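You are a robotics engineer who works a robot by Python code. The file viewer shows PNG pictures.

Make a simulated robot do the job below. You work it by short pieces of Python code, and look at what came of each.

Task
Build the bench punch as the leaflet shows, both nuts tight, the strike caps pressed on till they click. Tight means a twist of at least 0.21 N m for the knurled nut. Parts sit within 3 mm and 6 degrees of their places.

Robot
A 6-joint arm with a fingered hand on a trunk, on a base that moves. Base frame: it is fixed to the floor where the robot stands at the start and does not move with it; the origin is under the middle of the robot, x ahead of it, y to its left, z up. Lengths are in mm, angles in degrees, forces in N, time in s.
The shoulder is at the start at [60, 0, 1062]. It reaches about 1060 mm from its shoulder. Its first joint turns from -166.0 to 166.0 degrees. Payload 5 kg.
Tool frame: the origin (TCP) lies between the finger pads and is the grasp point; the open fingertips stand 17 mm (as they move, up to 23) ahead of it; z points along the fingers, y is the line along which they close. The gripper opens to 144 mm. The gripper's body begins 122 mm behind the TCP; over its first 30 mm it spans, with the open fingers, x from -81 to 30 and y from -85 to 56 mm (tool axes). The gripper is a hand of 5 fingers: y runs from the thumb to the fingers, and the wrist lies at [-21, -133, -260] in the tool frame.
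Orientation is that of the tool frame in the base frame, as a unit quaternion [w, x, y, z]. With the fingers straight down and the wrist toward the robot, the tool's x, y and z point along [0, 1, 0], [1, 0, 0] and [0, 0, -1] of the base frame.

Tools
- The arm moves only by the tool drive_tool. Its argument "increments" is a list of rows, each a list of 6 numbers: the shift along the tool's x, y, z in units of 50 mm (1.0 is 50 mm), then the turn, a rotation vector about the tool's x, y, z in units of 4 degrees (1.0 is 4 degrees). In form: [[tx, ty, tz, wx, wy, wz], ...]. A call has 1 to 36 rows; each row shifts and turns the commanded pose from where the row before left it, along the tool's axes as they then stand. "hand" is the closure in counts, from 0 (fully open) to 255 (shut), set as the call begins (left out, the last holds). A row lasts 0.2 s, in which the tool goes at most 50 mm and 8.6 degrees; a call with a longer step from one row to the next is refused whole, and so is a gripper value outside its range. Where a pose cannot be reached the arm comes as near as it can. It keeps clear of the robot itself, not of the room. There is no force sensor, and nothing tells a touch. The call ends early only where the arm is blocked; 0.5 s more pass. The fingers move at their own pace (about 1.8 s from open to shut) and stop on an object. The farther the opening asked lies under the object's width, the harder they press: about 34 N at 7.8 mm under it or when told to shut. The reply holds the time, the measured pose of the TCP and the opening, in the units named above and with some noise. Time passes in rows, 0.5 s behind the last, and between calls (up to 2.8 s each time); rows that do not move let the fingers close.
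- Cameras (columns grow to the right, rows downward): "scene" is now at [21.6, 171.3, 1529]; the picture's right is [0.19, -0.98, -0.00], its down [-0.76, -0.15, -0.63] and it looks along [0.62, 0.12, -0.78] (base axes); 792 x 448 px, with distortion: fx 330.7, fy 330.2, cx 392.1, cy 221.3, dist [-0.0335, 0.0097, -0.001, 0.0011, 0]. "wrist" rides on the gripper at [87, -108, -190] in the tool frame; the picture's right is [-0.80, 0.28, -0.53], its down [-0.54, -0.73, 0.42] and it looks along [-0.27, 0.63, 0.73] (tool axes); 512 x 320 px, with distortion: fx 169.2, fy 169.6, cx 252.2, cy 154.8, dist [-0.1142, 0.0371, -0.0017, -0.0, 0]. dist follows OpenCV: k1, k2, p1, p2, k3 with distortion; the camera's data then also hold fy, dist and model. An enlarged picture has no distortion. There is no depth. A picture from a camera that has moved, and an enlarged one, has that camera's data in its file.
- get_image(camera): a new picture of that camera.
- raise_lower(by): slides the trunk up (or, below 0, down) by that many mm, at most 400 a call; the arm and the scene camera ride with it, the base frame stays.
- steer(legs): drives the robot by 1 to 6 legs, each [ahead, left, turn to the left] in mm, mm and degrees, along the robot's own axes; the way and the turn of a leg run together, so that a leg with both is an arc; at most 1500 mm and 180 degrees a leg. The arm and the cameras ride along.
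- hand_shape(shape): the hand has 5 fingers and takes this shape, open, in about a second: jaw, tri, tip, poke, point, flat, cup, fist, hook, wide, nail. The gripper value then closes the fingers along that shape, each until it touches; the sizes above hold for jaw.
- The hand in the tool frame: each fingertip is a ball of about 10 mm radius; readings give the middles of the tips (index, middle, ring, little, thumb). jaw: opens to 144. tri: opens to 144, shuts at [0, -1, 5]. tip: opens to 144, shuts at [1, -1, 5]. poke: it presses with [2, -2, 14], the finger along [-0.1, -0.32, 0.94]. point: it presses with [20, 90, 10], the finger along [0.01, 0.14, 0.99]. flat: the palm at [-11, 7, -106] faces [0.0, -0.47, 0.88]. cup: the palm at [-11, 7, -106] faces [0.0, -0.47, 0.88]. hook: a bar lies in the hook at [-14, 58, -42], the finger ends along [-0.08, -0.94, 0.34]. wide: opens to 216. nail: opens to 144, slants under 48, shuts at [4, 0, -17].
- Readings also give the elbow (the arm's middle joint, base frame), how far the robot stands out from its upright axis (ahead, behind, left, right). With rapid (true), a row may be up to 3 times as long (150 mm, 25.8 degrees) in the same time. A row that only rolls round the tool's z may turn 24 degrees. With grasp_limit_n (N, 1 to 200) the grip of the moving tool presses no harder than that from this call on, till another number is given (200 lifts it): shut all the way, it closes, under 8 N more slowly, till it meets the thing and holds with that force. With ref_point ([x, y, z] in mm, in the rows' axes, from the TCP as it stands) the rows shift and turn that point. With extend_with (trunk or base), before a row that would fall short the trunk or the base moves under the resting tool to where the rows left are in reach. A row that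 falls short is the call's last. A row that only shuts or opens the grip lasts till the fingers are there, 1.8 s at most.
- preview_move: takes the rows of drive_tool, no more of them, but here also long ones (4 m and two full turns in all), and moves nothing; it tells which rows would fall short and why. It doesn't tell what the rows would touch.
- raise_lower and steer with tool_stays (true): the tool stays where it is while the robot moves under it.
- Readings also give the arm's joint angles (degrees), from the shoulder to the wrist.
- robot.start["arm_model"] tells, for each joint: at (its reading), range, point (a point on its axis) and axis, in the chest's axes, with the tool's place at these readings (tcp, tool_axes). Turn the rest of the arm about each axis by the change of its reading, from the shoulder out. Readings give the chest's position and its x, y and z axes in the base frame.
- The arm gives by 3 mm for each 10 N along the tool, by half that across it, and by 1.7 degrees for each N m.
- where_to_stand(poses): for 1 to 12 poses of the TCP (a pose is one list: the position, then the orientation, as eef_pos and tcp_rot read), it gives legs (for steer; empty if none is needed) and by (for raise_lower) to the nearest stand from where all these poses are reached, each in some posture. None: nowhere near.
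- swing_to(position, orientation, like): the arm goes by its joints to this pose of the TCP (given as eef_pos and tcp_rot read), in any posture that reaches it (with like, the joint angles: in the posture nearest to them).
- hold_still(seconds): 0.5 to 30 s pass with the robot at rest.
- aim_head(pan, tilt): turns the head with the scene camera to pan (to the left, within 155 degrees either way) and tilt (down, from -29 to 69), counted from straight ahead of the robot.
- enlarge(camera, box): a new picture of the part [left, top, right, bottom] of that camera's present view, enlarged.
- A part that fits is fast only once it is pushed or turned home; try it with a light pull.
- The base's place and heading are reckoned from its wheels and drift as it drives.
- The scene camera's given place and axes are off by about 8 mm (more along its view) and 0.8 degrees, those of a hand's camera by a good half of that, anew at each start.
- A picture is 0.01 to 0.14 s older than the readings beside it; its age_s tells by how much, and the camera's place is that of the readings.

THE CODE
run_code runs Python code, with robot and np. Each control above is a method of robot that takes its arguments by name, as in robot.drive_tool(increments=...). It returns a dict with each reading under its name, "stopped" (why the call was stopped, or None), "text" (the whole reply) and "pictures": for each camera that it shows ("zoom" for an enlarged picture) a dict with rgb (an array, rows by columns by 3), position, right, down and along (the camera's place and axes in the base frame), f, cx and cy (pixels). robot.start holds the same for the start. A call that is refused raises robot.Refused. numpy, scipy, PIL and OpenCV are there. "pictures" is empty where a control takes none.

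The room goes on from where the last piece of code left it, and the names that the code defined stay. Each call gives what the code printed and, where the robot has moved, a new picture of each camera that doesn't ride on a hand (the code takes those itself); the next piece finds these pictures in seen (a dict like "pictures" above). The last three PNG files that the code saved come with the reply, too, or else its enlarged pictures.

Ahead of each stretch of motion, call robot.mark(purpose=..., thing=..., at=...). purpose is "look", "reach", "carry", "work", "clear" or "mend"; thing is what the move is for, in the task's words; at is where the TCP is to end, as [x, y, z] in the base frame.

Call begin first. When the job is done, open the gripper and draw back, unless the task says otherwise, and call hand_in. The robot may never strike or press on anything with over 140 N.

Request:
begin()

```text
The code runs in /workdir/runs/start0.
time_s: 0.0
eef_pos: [448.3, -257.0, 1165.9]
tcp_rot: [-0.001, 0.707, 0.708, 0.001]
width: 143.9
shape: jaw
fingertips: [[9.4, 80.5, 4.8], [-16.6, 82.5, 4.9], [-39.3, 83.4, -0.3], [-61.0, 80.1, -25.7], [-0.1, -83.0, 3.8]]
joint angles: [47.4, -11.9, 0.0, 106.0, 9.5, 73.5, -76.4]
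elbow: [37.1, 27.0, 1414.0]
trunk travel left (down, up): [-471.0, 119.0]
robot x, y, heading: [3.0, -2.0, 0.0]
stands out: [557.0, 319.0, 319.0, 346.0]
chest position: [0.5, -0.2, 1062.6]
chest axes: [[1.0, 0.0, -0.0003], [0.0, 1.0, 0.0001], [0.0003, -0.0001, 1.0]]
head pan, tilt: [11.0, 51.0]
at 0 s; pictures: scene
```

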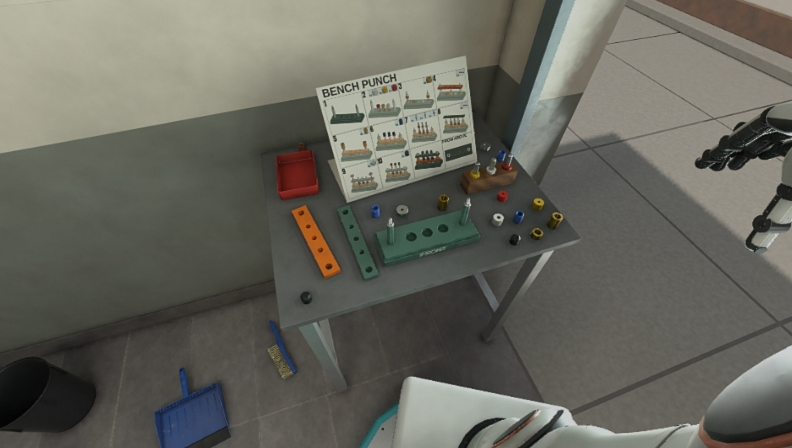

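```python
from PIL import Image
import cv2, json
print({k:v for k,v in robot.start.items() if k not in ('pictures','text')})
def zoom(cam, box, name):
    r = robot.enlarge(camera=cam, box=box)
    p = r['pictures']['zoom']
    Image.fromarray(p['rgb']).save(name+'.png')
    print(name, p['rgb'].shape, {k:v for k,v in p.items() if k!='rgb'})
    return p
z1=zoom('scene',[310,50,485,205],'leaf')
z2=zoom('scene',[270,130,590,320],'parts')
```

```text
{'stopped': None, 'time_s': 0.0, 'eef_pos': [448.3, -257.0, 1165.9], 'tcp_rot': [-0.001, 0.707, 0.708, 0.001], 'width': 143.9, 'shape': 'jaw', 'fingertips': [[9.4, 80.5, 4.8], [-16.6, 82.5, 4.9], [-39.3, 83.4, -0.3], [-61.0, 80.1, -25.7], [-0.1, -83.0, 3.8]], 'joint angles': [47.4, -11.9, 0.0, 106.0, 9.5, 73.5, -76.4], 'elbow': [37.1, 27.0, 1414.0], 'trunk travel left (down, up)': [-471.0, 119.0], 'robot x, y, heading': [3.0, -2.0, 0.0], 'stands out': [557.0, 319.0, 319.0, 346.0], 'chest position': [0.5, -0.2, 1062.6], 'chest axes': [[1.0, 0.0, -0.0003], [0.0, 1.0, 0.0001], [0.0003, -0.0001, 1.0]], 'head pan, tilt': [11.0, 51.0], 'arm_model': {'at': [47.44, -11.9, 0.0, 105.95, 9.49, 73.55, -76.45], 'range': [[-164.0, 164.0], [-84.0, 118.0], [0.0, 0.0], [2.0, 147.0], [-164.0, 164.0], [-164.0, 164.0], [-172.0, 172.0]], 'point': [[59.8, 0.1, -171.4], [59.7, 0.2, 0.3], [44.9, 16.3, 104.1], [36.2, 25.7, 354.4], [126.6, -72.8, 384.3], [314.8, -277.7, 364.6], [357.0, -277.7, 308.8]], 'axis': [[0.0003, -0.0001, -1.0], [0.7365, 0.6764, 0.0001], [0.0, 0.0, 0.0], [0.7365, 0.6764, 0.0001], [0.6747, -0.7347, -0.0703], [0.9733, 0.2028, 0.1073], [0.602, -0.0003, -0.7985]], 'slides': [False, False, False, False, False, False, False], 'tcp': [448.2, -256.5, 104.5], 'tool_axes': [[0.0001, 1.0, -0.0003], [1.0, -0.0001, 0.0002], [0.0002, -0.0003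, -1.0]]}}
leaf (447, 792, 3) {'position': array([  21.6,  171.3, 1529. ]), 'right': array([ 1.908e-01, -9.816e-01, -2.000e-04]), 'down': array([-0.7635, -0.1482, -0.6286]), 'along': array([ 0.617 ,  0.1201, -0.7777]), 'f': 942.5, 'cx': 380.8, 'cy': 493.5, 'age_s': 0.139}
parts (447, 792, 3) {'position': array([  21.6,  171.3, 1529. ]), 'right': array([ 1.908e-01, -9.816e-01, -2.000e-04]), 'down': array([-0.7635, -0.1482, -0.6286]), 'along': array([ 0.617 ,  0.1201, -0.7777]), 'f': 767.6, 'cx': 306.6, 'cy': 214.3, 'age_s': 0.139}
at 0 s; pictures: leaf.png, parts.png
```

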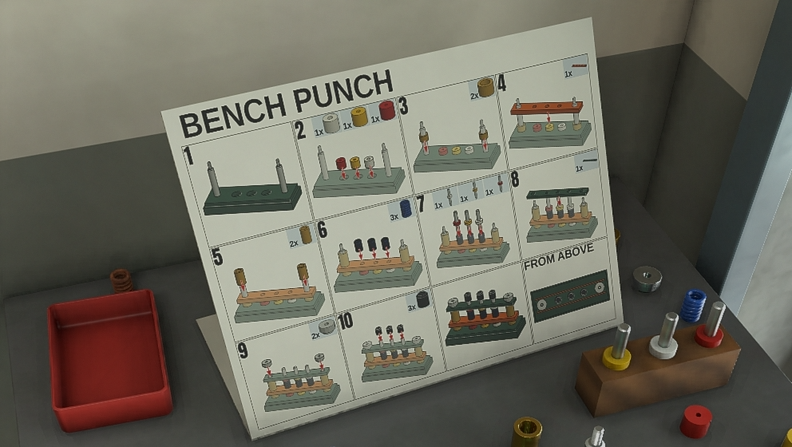

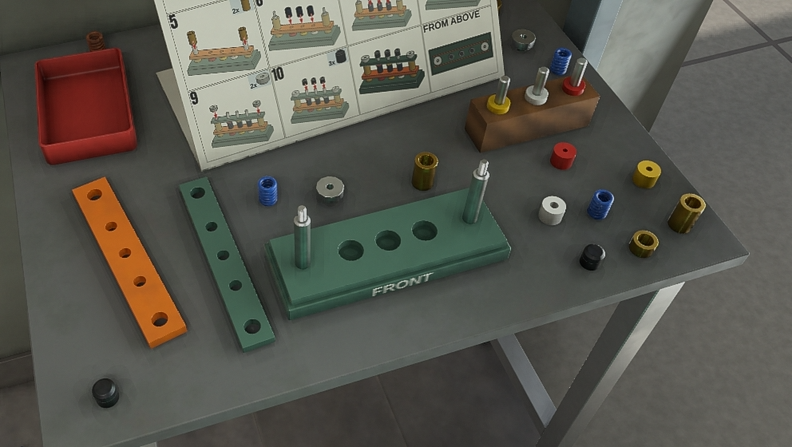

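```python
z=zoom('scene',[315,75,405,135],'l1')
z=zoom('scene',[390,65,480,125],'l2')
z=zoom('scene',[325,115,415,170],'l3')
```

```text
l1 (447, 792, 3) {'position': array([  21.6,  171.3, 1529. ]), 'right': array([ 1.908e-01, -9.816e-01, -2.000e-04]), 'down': array([-0.7635, -0.1482, -0.6286]), 'along': array([ 0.617 ,  0.1201, -0.7777]), 'f': 2425.8, 'cx': 633.7, 'cy': 1082.1, 'age_s': 0.139}
l2 (447, 792, 3) {'position': array([  21.6,  171.3, 1529. ]), 'right': array([ 1.908e-01, -9.816e-01, -2.000e-04]), 'down': array([-0.7635, -0.1482, -0.6286]), 'along': array([ 0.617 ,  0.1201, -0.7777]), 'f': 2422.5, 'cx': 80.0, 'cy': 1154.6, 'age_s': 0.139}
l3 (447, 792, 3) {'position': array([  21.6,  171.3, 1529. ]), 'right': array([ 1.908e-01, -9.816e-01, -2.000e-04]), 'down': array([-0.7635, -0.1482, -0.6286]), 'along': array([ 0.617 ,  0.1201, -0.7777]), 'f': 2663.3, 'cx': 575.4, 'cy': 860.6, 'age_s': 0.139}
at 0 s; pictures: l1.png, l2.png, l3.png
```

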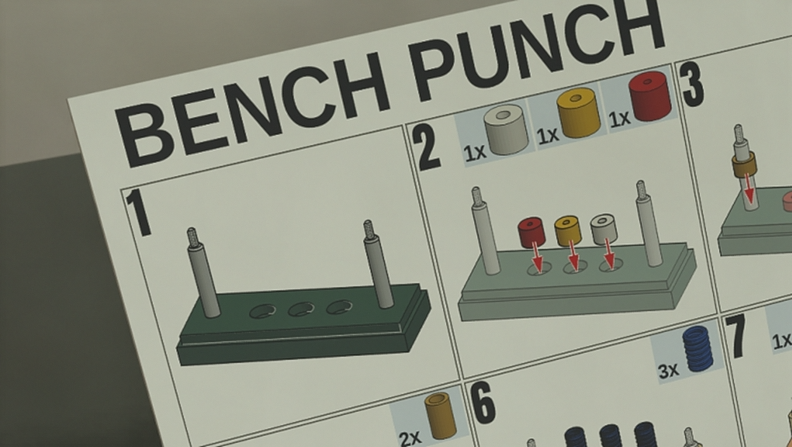

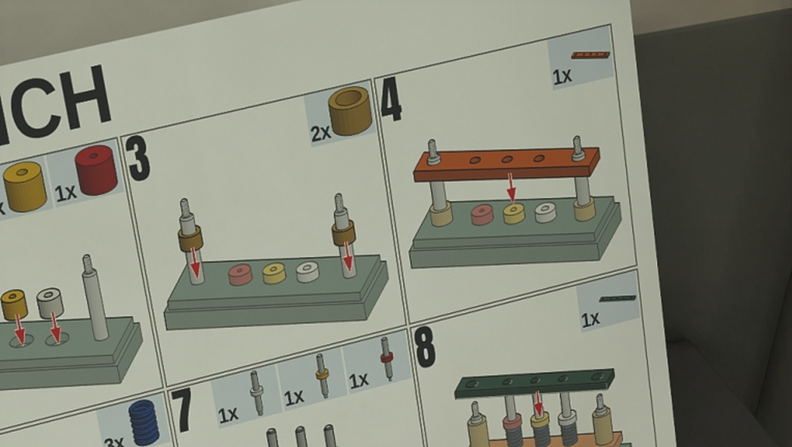

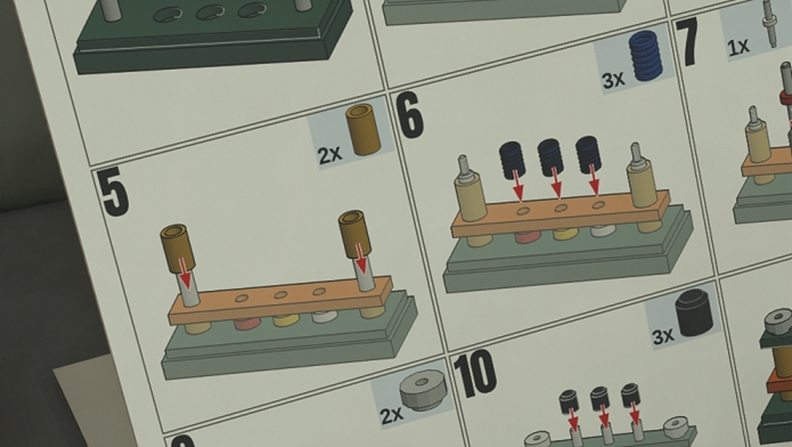

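```python
z=zoom('scene',[400,98,485,150],'l4')
z=zoom('scene',[335,150,425,205],'l5')
z=zoom('scene',[405,130,490,185],'l6')
```

```text
l4 (447, 792, 3) {'position': array([  21.6,  171.3, 1529. ]), 'right': array([ 1.908e-01, -9.816e-01, -2.000e-04]), 'down': array([-0.7635, -0.1482, -0.6286]), 'along': array([ 0.617 ,  0.1201, -0.7777]), 'f': 2809.3, 'cx': -34.3, 'cy': 1054.2, 'age_s': 0.139}
l5 (447, 792, 3) {'position': array([  21.6,  171.3, 1529. ]), 'right': array([ 1.908e-01, -9.816e-01, -2.000e-04]), 'down': array([-0.7635, -0.1482, -0.6286]), 'along': array([ 0.617 ,  0.1201, -0.7777]), 'f': 2675.5, 'cx': 494.4, 'cy': 578.9, 'age_s': 0.139}
l6 (447, 792, 3) {'position': array([  21.6,  171.3, 1529. ]), 'right': array([ 1.908e-01, -9.816e-01, -2.000e-04]), 'down': array([-0.7635, -0.1482, -0.6286]), 'along': array([ 0.617 ,  0.1201, -0.7777]), 'f': 2667.3, 'cx': -52.2, 'cy': 740.0, 'age_s': 0.139}
at 0 s; pictures: l4.png, l5.png, l6.png
```

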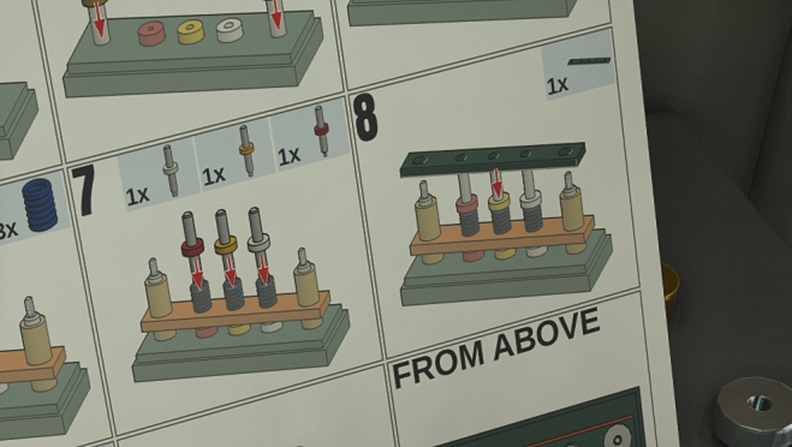

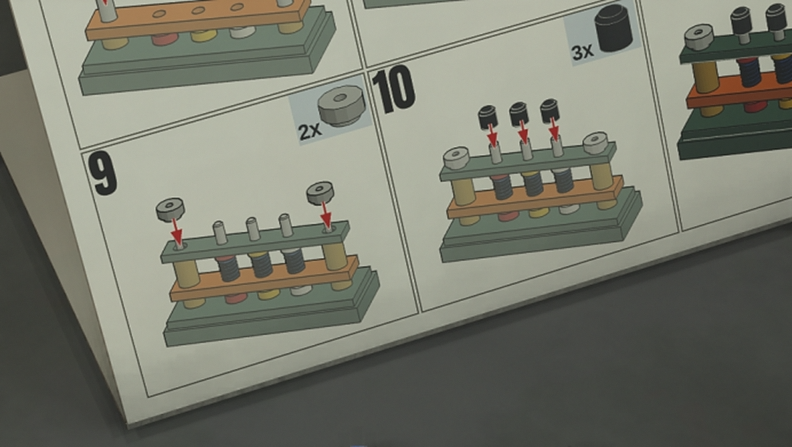

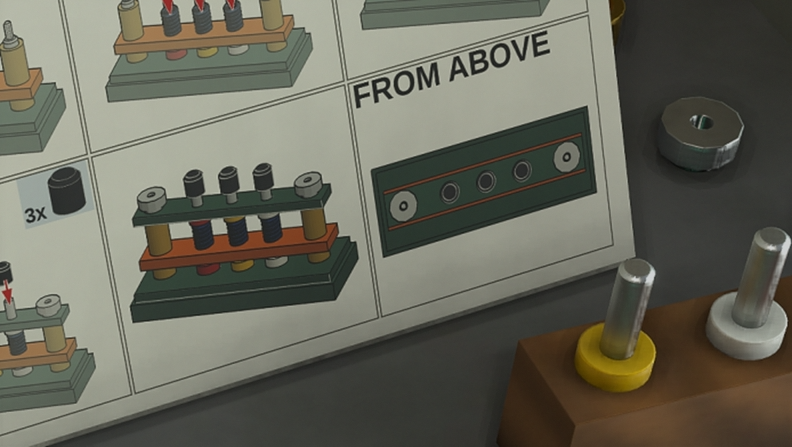

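```python
z=zoom('scene',[450,130,550,200],'p1')
z=zoom('scene',[480,185,580,255],'p2')
z=zoom('scene',[365,185,490,270],'p3')
```

```text
p1 (447, 792, 3) {'position': array([  21.6,  171.3, 1529. ]), 'right': array([ 1.908e-01, -9.816e-01, -2.000e-04]), 'down': array([-0.7635, -0.1482, -0.6286]), 'along': array([ 0.617 ,  0.1201, -0.7777]), 'f': 2088.4, 'cx': -289.2, 'cy': 581.5, 'age_s': 0.139}
p2 (447, 792, 3) {'position': array([  21.6,  171.3, 1529. ]), 'right': array([ 1.908e-01, -9.816e-01, -2.000e-04]), 'down': array([-0.7635, -0.1482, -0.6286]), 'along': array([ 0.617 ,  0.1201, -0.7777]), 'f': 2088.4, 'cx': -480.6, 'cy': 231.0, 'age_s': 0.139}
p3 (447, 792, 3) {'position': array([  21.6,  171.3, 1529. ]), 'right': array([ 1.908e-01, -9.816e-01, -2.000e-04]), 'down': array([-0.7635, -0.1482, -0.6286]), 'along': array([ 0.617 ,  0.1201, -0.7777]), 'f': 1731.4, 'cx': 209.9, 'cy': 190.6, 'age_s': 0.139}
at 0 s; pictures: p1.png, p2.png, p3.png
```

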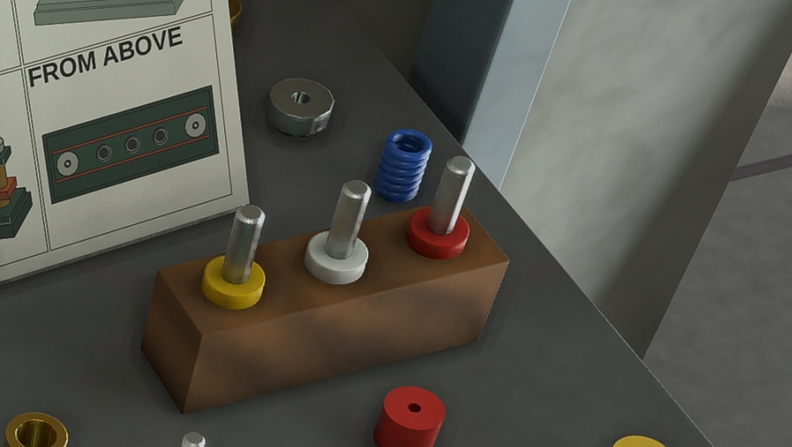

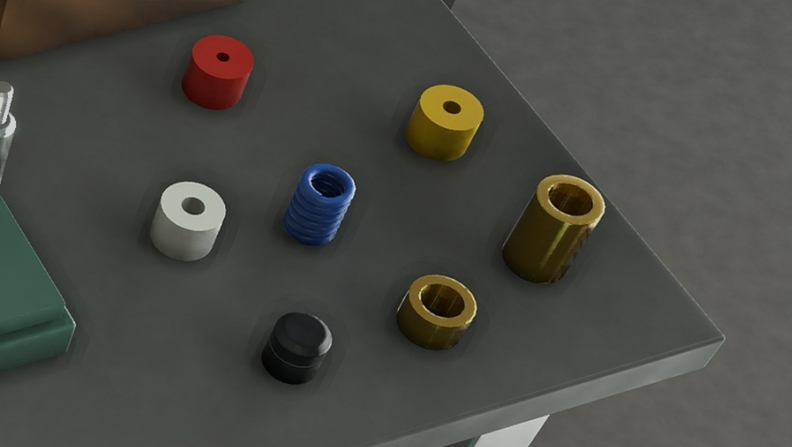

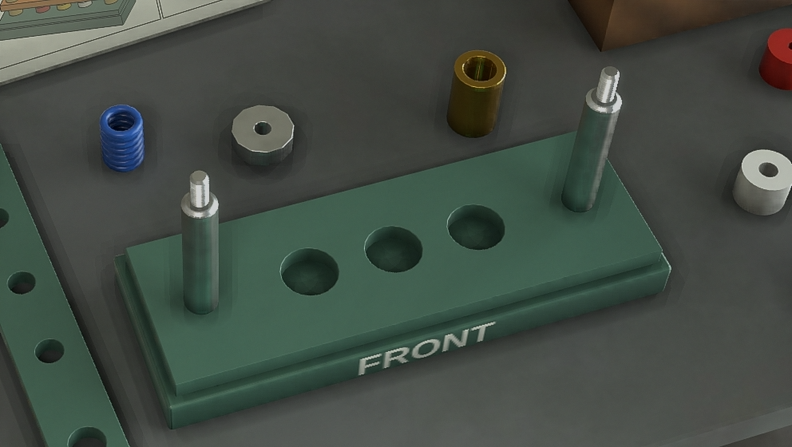

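```python
z=zoom('scene',[255,130,375,210],'p4')
z=zoom('scene',[275,195,395,310],'p5')
print(robot.start['text'])
print([m for m in dir(robot) if not m.startswith('_')])
```

```text
p4 (447, 792, 3) {'position': array([  21.6,  171.3, 1529. ]), 'right': array([ 1.908e-01, -9.816e-01, -2.000e-04]), 'down': array([-0.7635, -0.1482, -0.6286]), 'along': array([ 0.617 ,  0.1201, -0.7777]), 'f': 1829.6, 'cx': 826.1, 'cy': 509.4, 'age_s': 0.139}
p5 (447, 792, 3) {'position': array([  21.6,  171.3, 1529. ]), 'right': array([ 1.908e-01, -9.816e-01, -2.000e-04]), 'down': array([-0.7635, -0.1482, -0.6286]), 'along': array([ 0.617 ,  0.1201, -0.7777]), 'f': 1275.1, 'cx': 618.0, 'cy': 101.7, 'age_s': 0.139}
time_s: 0.0
eef_pos: [448.3, -257.0, 1165.9]
tcp_rot: [-0.001, 0.707, 0.708, 0.001]
width: 143.9
shape: jaw
fingertips: [[9.4, 80.5, 4.8], [-16.6, 82.5, 4.9], [-39.3, 83.4, -0.3], [-61.0, 80.1, -25.7], [-0.1, -83.0, 3.8]]
joint angles: [47.4, -11.9, 0.0, 106.0, 9.5, 73.5, -76.4]
elbow: [37.1, 27.0, 1414.0]
trunk travel left (down, up): [-471.0, 119.0]
robot x, y, heading: [3.0, -2.0, 0.0]
stands out: [557.0, 319.0, 319.0, 346.0]
chest position: [0.5, -0.2, 1062.6]
chest axes: [[1.0, 0.0, -0.0003], [0.0, 1.0, 0.0001], [0.0003, -0.0001, 1.0]]
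head pan, tilt: [11.0, 51.0]
['Refused', 'start']
at 0 s; pictures: p4.png, p5.png
```

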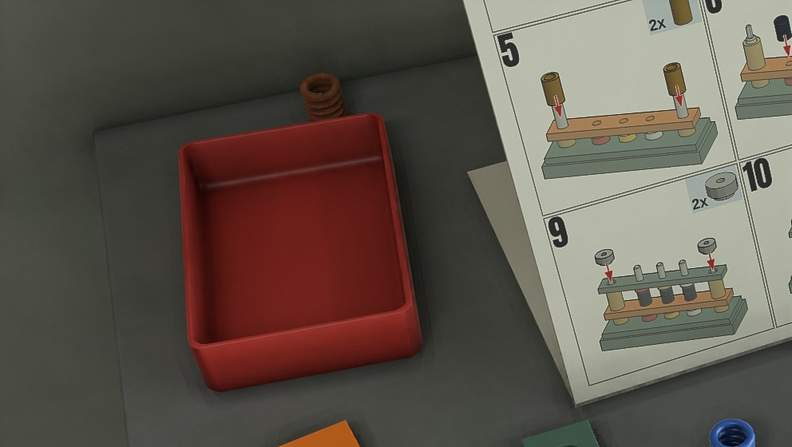

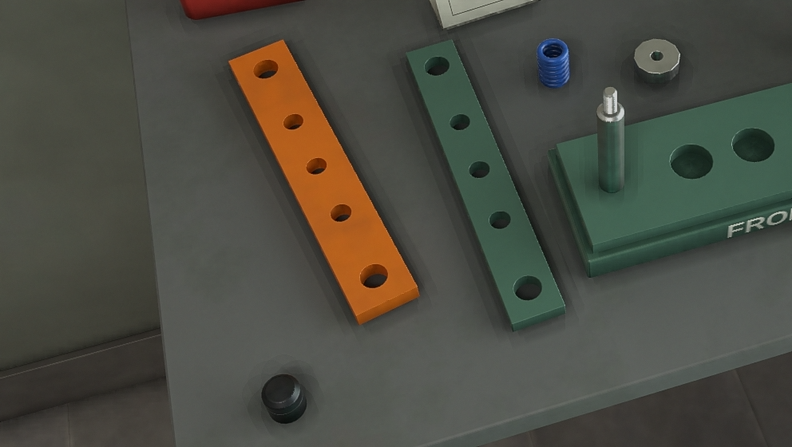

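```python
from scipy.spatial.transform import Rotation as Rot
np.set_printoptions(precision=2, suppress=True, linewidth=160)
S0=robot.start['pictures']['scene']
print({k:v for k,v in S0.items() if k!='rgb'})
def ray(p,u,v):
    if 'dist' in p and p.get('dist') is not None:
        K=np.array([[p['f'],0,p['cx']],[0,p.get('fy',p['f']),p['cy']],[0,0,1]])
        x,y=cv2.undistortPoints(np.array([[[u,v]]],float),K,np.array(p['dist'],float))[0,0]
    else:
        x,y=(u-p['cx'])/p['f'],(v-p['cy'])/p['f']
    d=np.array(p['right'])*x+np.array(p['down'])*y+np.array(p['along'])
    return np.array(p['position'],float),d/np.linalg.norm(d)
def onz(p,u,v,z):
    o,d=ray(p,u,v); return o+d*(z-o[2])/d[2]
print(onz(S0,486,340,0), onz(S0,340,392,0))
for z in (700,750,800,850):
    print(z,[onz(S0,*q,z)[:2] for q in [(580,240),(281,328),(261,153),(548,252),(313,322)]])
r=robot.get_image(camera='wrist'); W0=r['pictures']['wrist']
Image.fromarray(W0['rgb']).resize((1024,640)).save('w0.png')
print({k:v for k,v in W0.items() if k!='rgb'})
```

```text
{'position': array([  21.6,  171.3, 1529. ]), 'right': array([ 0.19, -0.98, -0.  ]), 'down': array([-0.76, -0.15, -0.63]), 'along': array([ 0.62,  0.12, -0.78]), 'f': 330.7, 'cx': 392.1, 'cy': 221.3, 'fy': 330.2, 'dist': array([-0.03,  0.01, -0.  ,  0.  ,  0.  ]), 'model': 'radial', 'age_s': 0.139}
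[ 622.31 -154.09    0.  ] [280.64 446.68   0.  ]
700 [array([ 716.65, -287.84]), array([277.53, 512.62]), array([918.31, 867.2 ]), array([ 651.56, -184.67]), array([309.16, 436.91])]
750 [array([ 674.73, -260.14]), array([262.1 , 492.03]), array([864.22, 825.23]), array([ 613.56, -163.2 ]), array([291.82, 420.89])]
800 [array([ 632.81, -232.45]), array([246.66, 471.45]), array([810.14, 783.26]), array([ 575.57, -141.73]), array([274.48, 404.87])]
850 [array([ 590.89, -204.76]), array([231.22, 450.86]), array([756.06, 741.29]), array([ 537.57, -120.26]), array([257.13, 388.85])]
{'position': array([ 341.1, -169.1, 1355.5]), 'right': array([ 0.28, -0.8 ,  0.53]), 'down': array([-0.73, -0.54, -0.42]), 'along': array([ 0.63, -0.27, -0.73]), 'f': 169.2, 'cx': 252.2, 'cy': 154.8, 'fy': 169.6, 'dist': array([-0.11,  0.04, -0.  , -0.  ,  0.  ]), 'model': 'radial', 'age_s': 0.116}
at 0 s; pictures: w0.png
```

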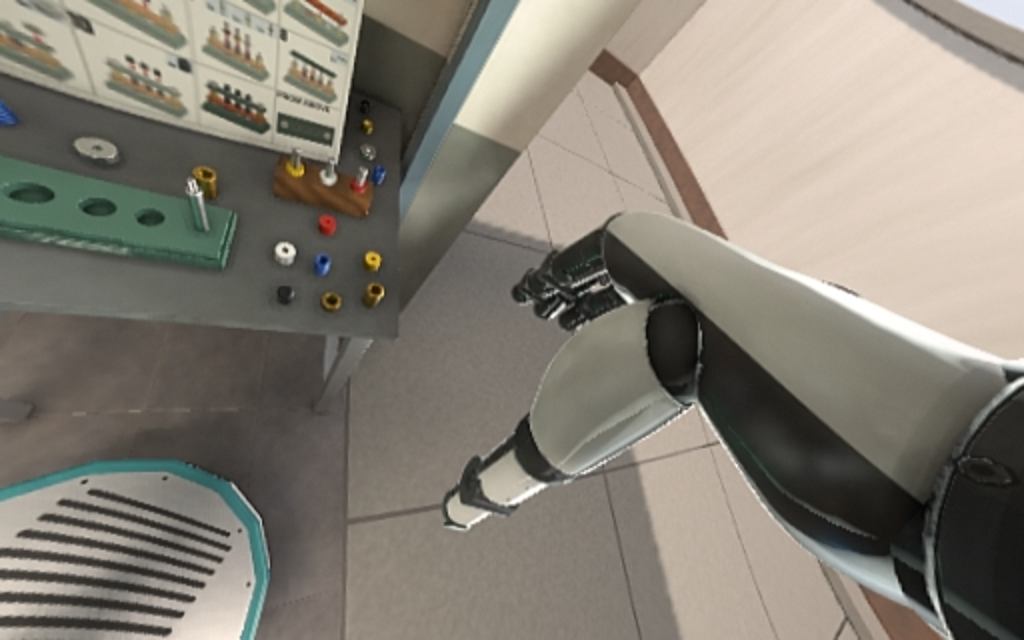

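```python
wa=zoom('wrist',[120,35,220,115],'wa')
wb=zoom('wrist',[115,95,215,175],'wb')
wc=zoom('wrist',[0,45,130,145],'wc')
```

```text
wa (320, 512, 3) {'position': array([ 341.1, -169.1, 1355.5]), 'right': array([ 0.28, -0.8 ,  0.53]), 'down': array([-0.73, -0.54, -0.42]), 'along': array([ 0.63, -0.27, -0.73]), 'f': 601.4, 'cx': 570.1, 'cy': 462.2, 'age_s': 0.116}
wb (320, 512, 3) {'position': array([ 341.1, -169.1, 1355.5]), 'right': array([ 0.28, -0.8 ,  0.53]), 'down': array([-0.73, -0.54, -0.42]), 'along': array([ 0.63, -0.27, -0.73]), 'f': 630.5, 'cx': 601.1, 'cy': 238.5, 'age_s': 0.116}
wc (320, 512, 3) {'position': array([ 341.1, -169.1, 1355.5]), 'right': array([ 0.28, -0.8 ,  0.53]), 'down': array([-0.73, -0.54, -0.42]), 'along': array([ 0.63, -0.27, -0.73]), 'f': 496.7, 'cx': 837.1, 'cy': 348.1, 'age_s': 0.116}
at 0 s; pictures: wa.png, wb.png, wc.png
```

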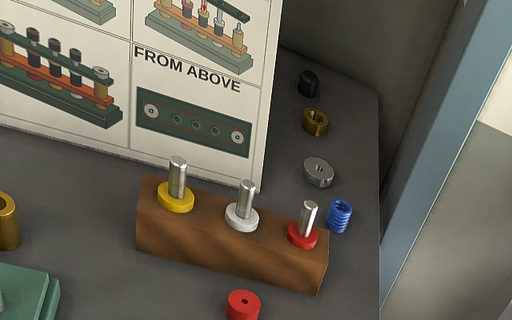

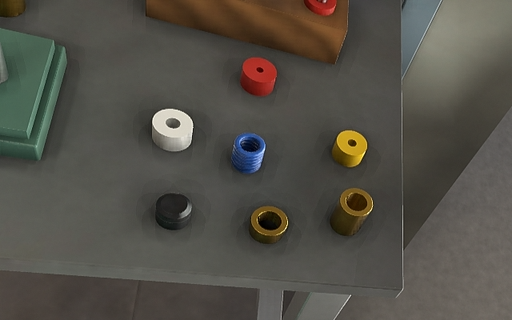

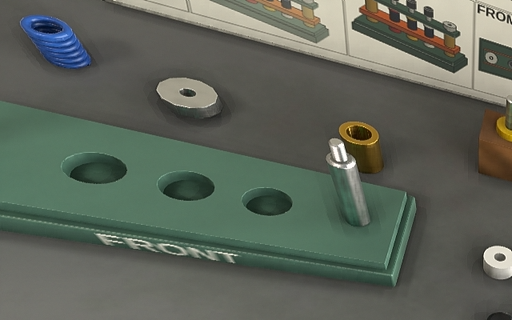

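```python
def zz(cam,box):
    return robot.enlarge(camera=cam, box=box)['pictures']['zoom']
P1=zz('scene',[450,130,550,200]);P2=zz('scene',[480,185,580,255]);P3=zz('scene',[365,185,490,270]);P4=zz('scene',[255,130,375,210]);P5=zz('scene',[275,195,395,310])
def tri(obs):
    A=np.zeros((3,3));b=np.zeros(3);rs=[]
    for p,u,v in obs:
        o,d=ray(p,u,v);M=np.eye(3)-np.outer(d,d);A+=M;b+=M@o;rs.append((o,M))
    X=np.linalg.solve(A,b)
    return X,[round(float(np.linalg.norm(M@(X-o))),1) for o,M in rs]
T={
'red':[(P2,223,57),(wb,259.5,69.5)],
'yel':[(P2,452,107),(wb,351.5,142.5)],
'wht':[(P2,193,206),(wb,173,123)],
'spr1':[(P2,329,182),(wb,249.5,145)],
'long1':[(P2,571,199),(wb,356.5,201.5)],
'short1':[(P2,443,298),(wb,269.5,220)],
'cap1':[(P2,302,332),(wb,174.5,206)],
'corner':[(P2,724,338),(wb,403,290)],
'nut2':[(P1,301,98),(wa,319.5,168.5)],
'spr2':[(P1,409,143),(wa,340.5,207)],
'pY':[(P1,250,213),(wa,178,161)],
'pW':[(P1,356,188),(wa,247.5,185)],
'pR':[(P1,460,164),(wa,310,205)],
'postR':[(P3,610,72),(wc,336,143)],
'hole3':[(P3,476,227),(wc,267,201)],
'hole2':[(P3,393,249),(wc,186.5,185)],
'hole1':[(P3,309,271),(wc,94,167.5)],
'nut1':[(P3,262.5,128),(wc,187,92)],
'long2':[(P3,479,69),(wc,359,132)],
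'spr3':[(P3,121,119),(wc,43,25)],
}
for k,o in T.items(): print(k,*tri(o))
```

```text
red [691.08  -6.47 878.12] [0.8, 0.8]
yel [676.46 -99.   881.81] [1.1, 1.1]
wht [607.23   6.38 875.16] [1.5, 1.5]
spr1 [619.14 -44.68 887.03] [0.9, 0.9]
long1 [ 617.89 -133.1   899.47] [1.9, 1.9]
short1 [578.65 -89.42 874.95] [2.0, 2.0]
cap1 [551.9  -34.97 873.45] [1.6, 1.6]
corner [ 592.23 -202.55  860.14] [2.4, 2.4]
nut2 [898.23  43.84 873.97] [1.0, 1.0]
spr2 [851.86  -3.84 889.85] [1.4, 1.4]
pY [720.3   77.72 947.01] [0.2, 0.2]
pW [742.55  34.49 948.12] [0.9, 0.9]
pR [764.11  -8.31 950.33] [0.8, 0.8]
postR [565.41  98.01 970.01] [0.8, 0.8]
hole3 [540.12 144.18 880.92] [1.8, 1.8]
hole2 [520.98 181.24 879.39] [1.9, 1.9]
hole1 [500.76 217.97 879.07] [1.7, 1.7]
nut1 [593.75 255.68 866.54] [1.2, 1.2]
long2 [632.95 152.46 890.31] [1.3, 1.3]
spr3 [574.66 324.33 879.43] [0.9, 0.9]
at 0 s; pictures: 021_zoom.png, 022_zoom.png, 023_zoom.png
```

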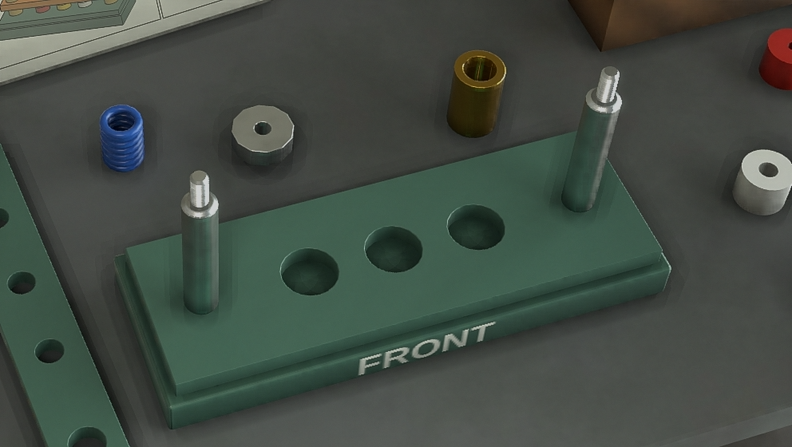

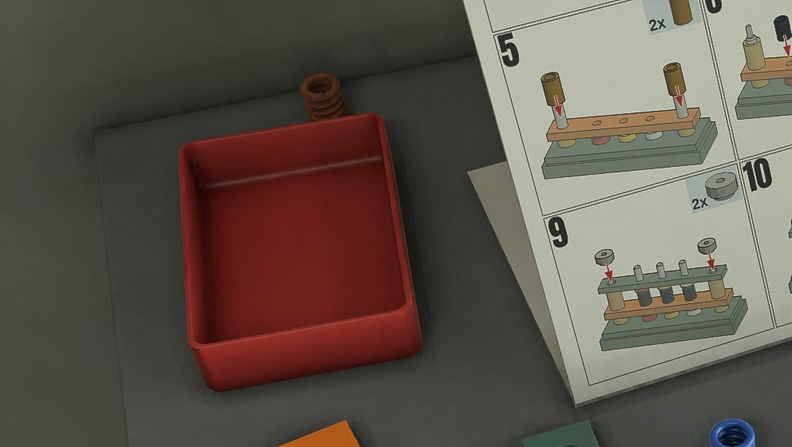

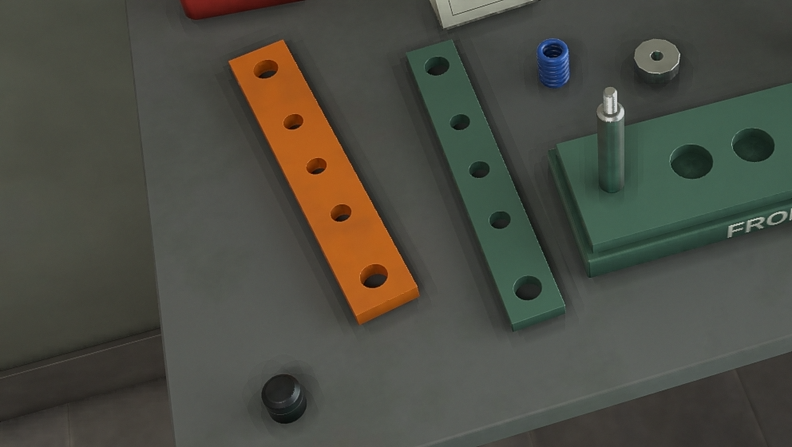

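```python
def proj(p,X):
    X=np.atleast_2d(np.array(X,float))-np.array(p['position'])
    x=X@np.array(p['right']);y=X@np.array(p['down']);z=X@np.array(p['along'])
    x=x/z;y=y/z
    if p.get('dist') is not None:
        k1,k2,p1,p2,k3=p['dist'];r2=x*x+y*y;f=1+k1*r2+k2*r2**2+k3*r2**3
        x,y=x*f+2*p1*x*y+p2*(r2+2*x*x),y*f+p1*(r2+2*y*y)+2*p2*x*y
    return np.stack([p['f']*x+p['cx'],p.get('fy',p['f'])*y+p['cy']],1)
th=np.radians(28.7); nU=np.array([np.cos(th),np.sin(th),0]); nV=np.array([-np.sin(th),np.cos(th),0])
big=zz('scene',[250,120,600,335])
def topview(p,z,u0=380,u1=1060,v0=-520,v1=320,s=1.3):
    U,V=np.meshgrid(np.arange(u1,u0,-1/s),np.arange(v1,v0,-1/s),indexing='ij')
    X=U[...,None]*nU+V[...,None]*nV+np.array([0,0,z])
    q=proj(p,X.reshape(-1,3)).reshape(U.shape+(2,)).astype(np.float32)
    im=cv2.remap(p['rgb'],q[...,0],q[...,1],cv2.INTER_CUBIC).copy()
    for u in range(400,u1,100):
        cv2.line(im,(0,int((u1-u)*s)),(15,int((u1-u)*s)),(255,255,0),1);cv2.putText(im,str(u),(16,int((u1-u)*s)+4),0,0.4,(255,255,0))
    for v in range(-500,v1,100):
        cv2.line(im,(int((v1-v)*s),0),(int((v1-v)*s),15),(255,255,0),1);cv2.putText(im,str(v),(int((v1-v)*s)-10,28),0,0.4,(255,255,0))
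    return im
Image.fromarray(topview(big,855)).save('top.png')
Image.fromarray(topview(W0,855)).save('topw.png')
for k,o in T.items():
    X=tri(o)[0];print(k,np.array([X@nU,X@nV,X[2]]))
for k,q,z in [('cap3',(308.5,75),878),('short2',(315,115),875)]:
    X=onz(wa,*q,z);print(k,X,X@nU,X@nV)
print('leaflet',[ (lambda X:(round(X@nU),round(X@nV)))(onz(S0,*q,855)) for q in [(347,203),(478,163),(328,161)]])
print(tri([(z1,592,18),(W0,183,-5)]), tri([(z1,623,323),(wa,261,190)]))
```

```text
red [ 603.08 -337.55  878.12]
yel [ 545.81 -411.69  881.81]
wht [ 535.7  -286.01  875.16]
spr1 [ 521.62 -336.52  887.03]
long1 [ 478.06 -413.47  899.47]
short1 [ 464.62 -356.32  874.95]
cap1 [ 467.31 -295.71  873.45]
corner [ 422.2  -462.07  860.14]
nut2 [ 808.93 -392.9   873.97]
spr2 [ 745.36 -412.45  889.85]
pY [ 669.13 -277.73  947.01]
pW [ 667.88 -326.34  948.12]
pR [ 666.24 -374.23  950.33]
postR [ 543.02 -185.56  970.01]
hole3 [ 543.01 -132.91  880.92]
hole2 [544.01 -91.21 879.39]
hole1 [543.91 -49.29 879.07]
nut1 [643.59 -60.86 866.54]
long2 [ 628.4  -170.22  890.31]
spr3 [659.81   8.52 879.43]
cap3 [1011.11  126.87  878.  ] 947.815358957666 -374.27260649383476
short2 [963.73  89.33 875.  ] 888.2323220366343 -384.45313177757293
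leaflet [(720, 73), (759, -346), (908, 90)]
(array([ 961.55,  148.8 , 1101.2 ]), [12.3, 12.3]) (array([830.39,  65.55, 861.96]), [0.7, 0.7])
at 0 s; pictures: top.png, topw.png
```

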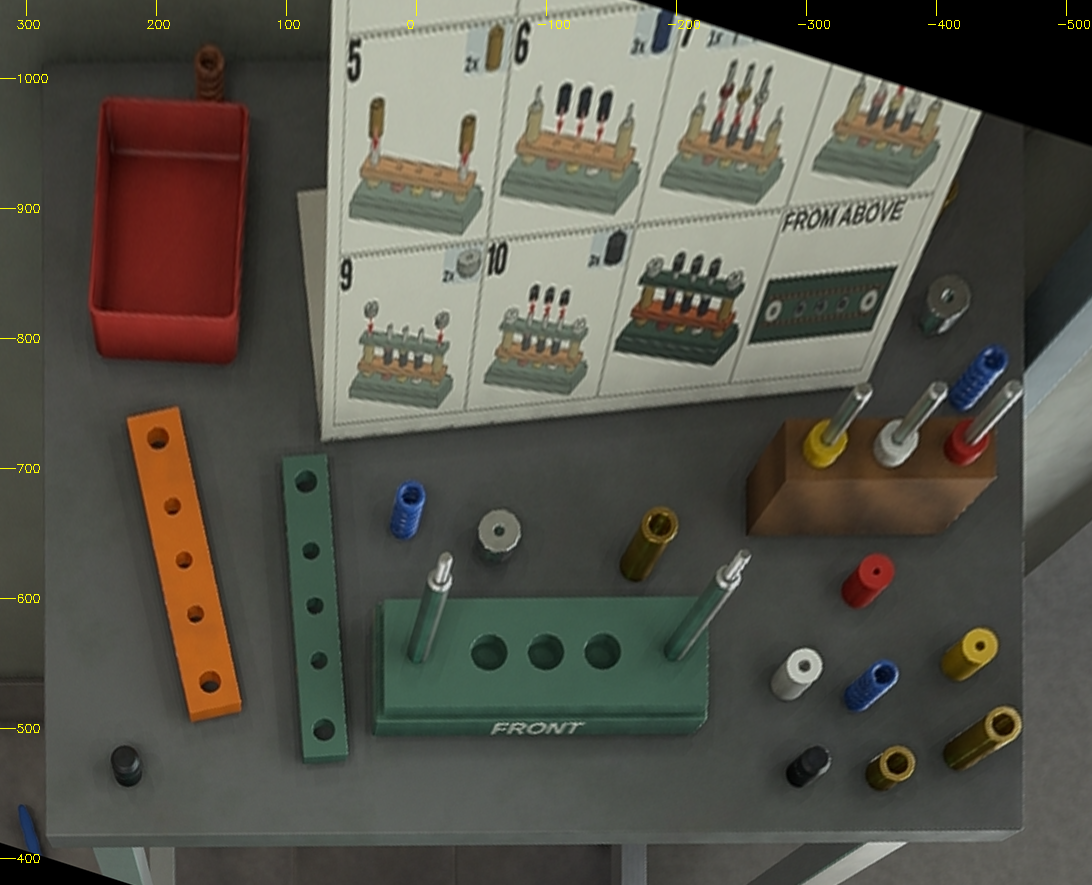

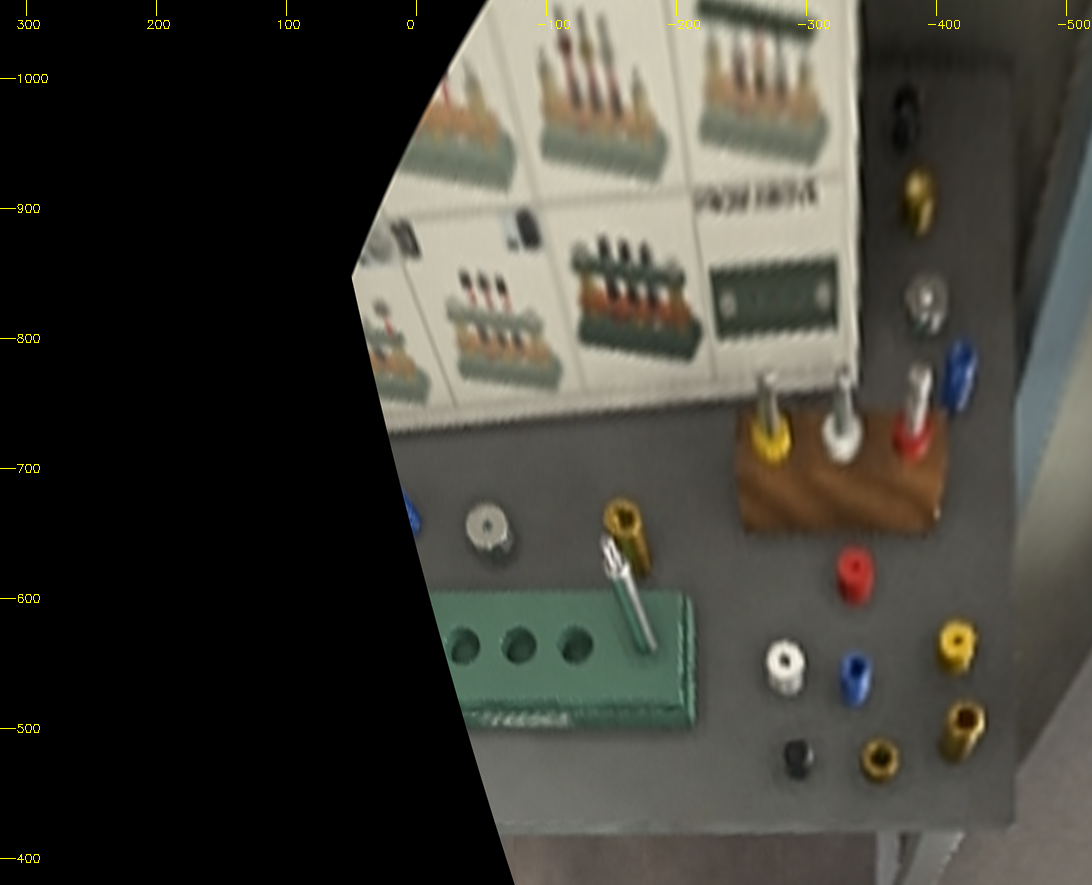

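```python
a=zoom('scene',[440,0,680,260],'a')
b=zoom('wrist',[150,0,330,180],'b')
```

```text
a (447, 792, 3) {'position': array([  21.6,  171.3, 1529. ]), 'right': array([ 0.19, -0.98, -0.  ]), 'down': array([-0.76, -0.15, -0.63]), 'along': array([ 0.62,  0.12, -0.78]), 'f': 555.0, 'cx': 108.6, 'cy': 380.2, 'age_s': 0.139}
b (320, 512, 3) {'position': array([ 341.1, -169.1, 1355.5]), 'right': array([ 0.28, -0.8 ,  0.53]), 'down': array([-0.73, -0.54, -0.42]), 'along': array([ 0.63, -0.27, -0.73]), 'f': 278.3, 'cx': 278.1, 'cy': 276.5, 'age_s': 0.116}
at 0 s; pictures: a.png, b.png
```

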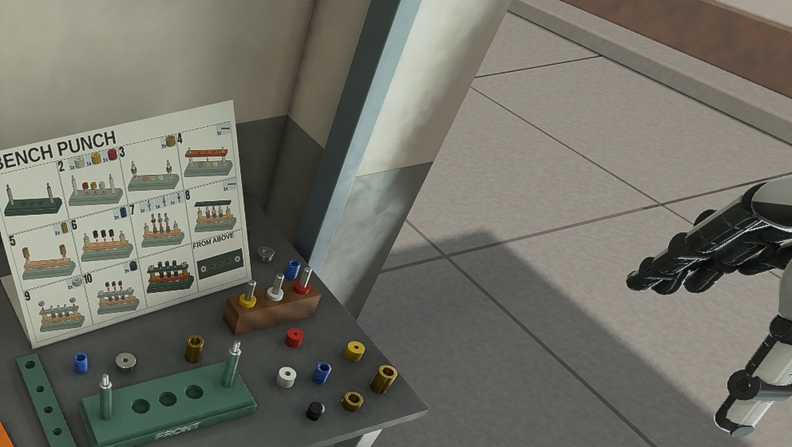

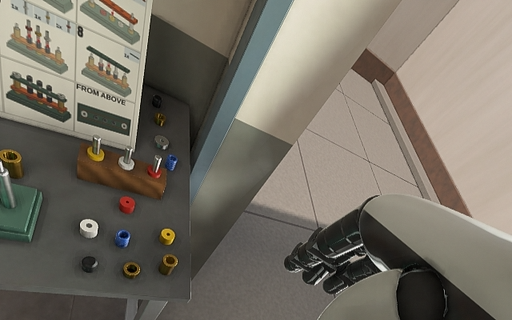

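```python
def uv(X): X=np.array(X);return np.array([X@nU,X@nV,X[2]])
for k,o in {'wallcorner':[(a,287,116),(b,226,57)],'jamb_in':[(a,356,176),(b,235,118)],'jamb_out':[(a,433,161),(b,293,144)]}.items():
    X,e=tri(o);print(k,uv(X),e)
# leaflet top corners: 297 from the bottom corners
for nm,(qb,qt) in {'L':((252,438),(162,110)),'R':((623,323),(592,18))}.items():
    B=onz(z1,*qb,857);o,d=ray(z1,*qt)
    e=onz(z1,623,323,857)-onz(z1,252,438,857);L=np.linalg.norm(e);e/=L
    t=(B-o)@e/(d@e)
    ts=np.roots([1,2*d@(o-B),(o-B)@(o-B)-297**2])
    print(nm,L,uv(B),uv(o+t*d),[uv(o+x*d) for x in ts])
# vertical edges of the blue frame: bearing lines in both cameras
def vline(o1,o2):
    A=[];bb=[]
    for p,u,v in (o1,o2):
        o,d=ray(p,u,v);n=np.array([-d[1],d[0]]);A.append(n);bb.append(n@o[:2])
    x=np.linalg.solve(A,bb);return uv([x[0],x[1],0])
print('blue mid edge',vline((a,343,168),(b,221,118)))
print('blue far edge',vline((a,324,148),(b,217,97)))
print('blue outer',vline((a,356,176),(b,235,118)))
```

```text
wallcorner [ 998.93 -501.26 1022.08] [3.5, 3.5]
jamb_in [ 779.85 -508.85 1021.06] [3.3, 3.3]
jamb_out [ 777.04 -657.2  1024.68] [2.5, 2.5]
L 418.6394708406836 [721.85  72.1  857.  ] [ 873.02   87.34 1114.14] [array([ 863.81+26.2j ,   87.97 -1.78j, 1119.09-14.08j]), array([ 863.81-26.2j ,   87.97 +1.78j, 1119.09+14.08j])]
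R 418.6394708406836 [ 763.83 -344.43  857.  ] [ 911.76 -329.52 1116.24] [array([ 907.19+25.9j , -326.87-15.j  , 1118.57-13.19j]), array([ 907.19-25.9j , -326.87+15.j  , 1118.57+13.19j])]
blue mid edge [ 791.38 -486.22    0.  ]
blue far edge [ 837.88 -474.62    0.  ]
blue outer [ 780.86 -509.06    0.  ]
at 0 s; pictures: none, as the robot has not moved
```

```python
from scipy.optimize import least_squares
AM=robot.start['arm_model']
def fk(q):
    R=np.eye(3);t=np.zeros(3);pts=[]
    for i in range(7):
        p=np.array(AM['point'][i]);pts.append(R@p+t)
        if i==2: continue
        a=np.array(AM['axis'][i]);a=a/np.linalg.norm(a)
        Ri=Rot.from_rotvec(a*np.radians(q[i]-AM['at'][i])).as_matrix()
        t=t+R@(p-Ri@p);R=R@Ri
    return R@np.array(AM['tcp'])+t, R@np.array(AM['tool_axes']).T, pts
IDX=[0,1,3,4,5,6]
def ik(p,R,q0):
    def f(x):
        q=np.zeros(7);q[IDX]=x;P,Rr,_=fk(q)
        return np.r_[P-p,300*Rot.from_matrix(Rr@R.T).as_rotvec()]
    s=least_squares(f,np.array(q0,float)[IDX]);q=np.zeros(7);q[IDX]=s.x
    return q,np.linalg.norm(s.fun)
Rdown=np.array([[0,1,0],[1,0,0],[0,0,-1.]]).T
def Rz(a): return Rot.from_euler('z',a,degrees=True).as_matrix()
tests=[('cap3',948,-374,868,0),('cap1',467,-296,868,0),('cap1',467,-296,1000,0),('red',603,-338,868,-70),('red',603,-338,868,70),('hole',544,-91,895,0),('hole',544,-91,1030,0),('hole',544,-91,895,60),('hole',544,-91,895,-60),('postL',544,3,970,80),('postL',544,3,970,-80),('postR',544,-186,970,80),('postR',544,-186,970,-80),('orange',620,178,868,95),('orange',620,178,868,-85),('green',590,78,868,92),('green',590,78,868,-88),('cap2',470,222,868,0)]
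for (su,sv,hd,cz) in [(50,-200,0,1062),(60,-130,0,1062)]:
    print('stand',su,sv,hd,cz)
    for nm,u,v,z,yaw in tests:
        p=Rz(-hd)@np.array([u-su,v-sv,z-cz]);R=Rz(yaw-hd)@Rdown
        q,e=ik(p,R,[0,0,0,100,0,60,-90]);print('  ',nm,yaw,q.round(0),round(e,1))
```

```text
stand 50 -200 0 1062
   cap3 0 [ 15.  60.   0.  46.   3.  45. -36.] 0.0
   cap1 0 [ 28. -13.   0. 153.  63.  20. -95.] 0.0
   cap1 0 [ 28. -29.   0. 143.  18.  42. -57.] 0.0
   red -70 [  3.  13.   0. 124. 137. -49. -58.] 0.0
   red 70 [  30.   28.    0.  102.   19.   77. -144.] 0.0
   hole 0 [-16.  -7.   0. 142. -51.  15.  56.] 0.0
   hole 0 [-16. -19.   0. 132. -28.  39.  18.] 0.0
   hole 60 [   3.    4.    0.  130.   42.   48. -116.] 0.0
   hole -60 [-31.   7.   0. 126. 153. -68. -41.] 0.0
   postL 80 [  -9.    5.    0.  117.   27.   64. -114.] 0.0
   postL -80 [-40.  16.   0. 103. -62. 100.  99.] 0.0
   postR 80 [  16.    6.    0.  115.   17.   81. -137.] 0.0
   postR -80 [-20.   1.   0. 121. -63.  83.  94.] 0.0
   orange 95 [ -24.   35.    0.   89.   30.   61. -115.] 0.0
   orange -85 [ -47.   52.    0.   60.  295.  115. -262.] 0.0
   green 92 [ -16.   26.    0.  105.   33.   60. -124.] 0.0
   green -88 [ -42.   38.    0.   85.  301.  101. -251.] 0.0
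   cap2 0 [ -60.   17.    0.  118. -224.  -46.  295.] 0.0
stand 60 -130 0 1062
   cap3 0 [ 21.  64.   0.  39.   5.  51. -44.] 0.0
   cap1 0 [  41.   -8.    0.  148.   60.   29. -108.] 0.0
   cap1 0 [ 41. -23.   0. 139.  25.  48. -77.] 0.0
   red -70 [ 12.  13.   0. 124. 133. -43. -65.] 0.0
   red 70 [  37.   32.    0.   95.   14.   83. -149.] 0.0
   hole 0 [ -3. -11.   0. 146. -17.  10.  15.] 0.0
   hole 0 [ -3. -23.   0. 135. -13.  37.  -3.] 0.0
   hole 60 [  13.    4.    0.  130.   37.   55. -125.] 0.0
   hole -60 [-23.   2.   0. 133. 147. -61. -47.] 0.0
   postL 80 [   0.    2.    0.  120.   24.   70. -123.] 0.0
   postL -80 [-34.   8.   0. 113. -62.  94.  99.] 0.0
   postR 80 [  24.    8.    0.  112.   12.   88. -146.] 0.0
   postR -80 [-11.  -3.   0. 126. -63.  77.  90.] 0.0
   orange 95 [ -18.   30.    0.   97.   30.   62. -123.] 0.0
   orange -85 [ -43.   42.    0.   78.  299.  103. -256.] 0.0
   green 92 [  -9.   22.    0.  110.   30.   63. -132.] 0.0
   green -88 [ -37.   30.    0.   98.  302.   93. -249.] 0.0
   cap2 0 [-57.   9.   0. 129. 131. -41. -64.] 0.0
at 0 s; pictures: none, as the robot has not moved
```

```python
import os,pickle
def tiles(cam,x0,y0,x1,y1):
    W,H=(132,74) if cam=='scene' else (85,53)
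    out=[]
    nx=int(np.ceil((x1-x0-W)/(W*0.7)))+1;ny=int(np.ceil((y1-y0-H)/(H*0.65)))+1
    for x in np.linspace(x0,x1-W,nx):
        for y in np.linspace(y0,y1-H,ny):
            out.append(zz(cam,[int(x),int(y),int(x)+W,int(y)+H]))
    return out
VS0=tiles('scene',280,125,585,315); VW0=tiles('wrist',0,40,205,170)
print(len(VS0),len(VW0),VS0[0]['f'],VW0[0]['f'])
def Rt(yaw,tilt=0): # tilt>0: fingers lean forward (tool y side)
    return Rz(yaw)@Rdown@Rot.from_euler('x',-tilt,degrees=True).as_matrix()
print(Rt(0,10)[:,2])
for (su,sv,hd,cz) in [(35,-200,0,960)]:
    print('stand',su,sv,hd,cz)
    for nm,u,v,z,yaw in tests:
        p=Rz(-hd)@np.array([u-su,v-sv,z-cz]);R=Rt(yaw-hd,8 if nm=='cap3' else 0)
        q,e=ik(p,R,[0,0,0,100,0,60,-40-yaw]);print('  ',nm,yaw,q.round(0),round(e,1))
Image.fromarray(VS0[7]['rgb']).save('a.png')
```

```text
12 16 1971.5 890.9
[ 0.17  0.   -0.98]
stand 35 -200 0 960
   cap3 0 [ 16.  52.   0.  49.   8.  42. -38.] 0.0
   cap1 0 [ 26. -24.   0. 144.  23.  35. -59.] 0.0
   cap1 0 [ 26. -30.   0. 129.   5.  57. -51.] 0.0
   red -70 [  3.   5.   0. 116. -61.  61.  77.] 0.0
   red 70 [  29.   22.    0.   94.   12.   89. -139.] 0.0
   hole 0 [-15. -15.   0. 133. -28.  32.  22.] 0.0
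   hole 0 [-15. -20.   0. 118. -27.  55.   7.] 0.0
   hole 60 [   2.   -3.    0.  121.   27.   60. -103.] 0.0
   hole -60 [-30.   0.   0. 118. -63.  81.  85.] 0.0
   postL 80 [  -9.    2.    0.  106.   17.   77. -107.] 0.0
   postL -80 [-39.  13.   0.  92. -71. 116.  83.] 0.0
   postR 80 [  15.    3.    0.  104.    9.   95. -133.] 0.0
   postR -80 [-19.  -2.   0. 109. -67.  98.  78.] 0.0
   orange 95 [ -24.   31.    0.   81.   20.   72. -109.] 0.0
   orange -85 [-46.  50.   0.  49. -77. 133.  81.] 0.0
   green 92 [ -16.   20.    0.   97.   22.   72. -117.] 0.0
   green -88 [-41.  33.   0.  78. -66. 116.  95.] 0.0
   cap2 0 [-59.   9.   0. 111. -59.  56.  71.] 0.0
at 0 s; pictures: a.png
```

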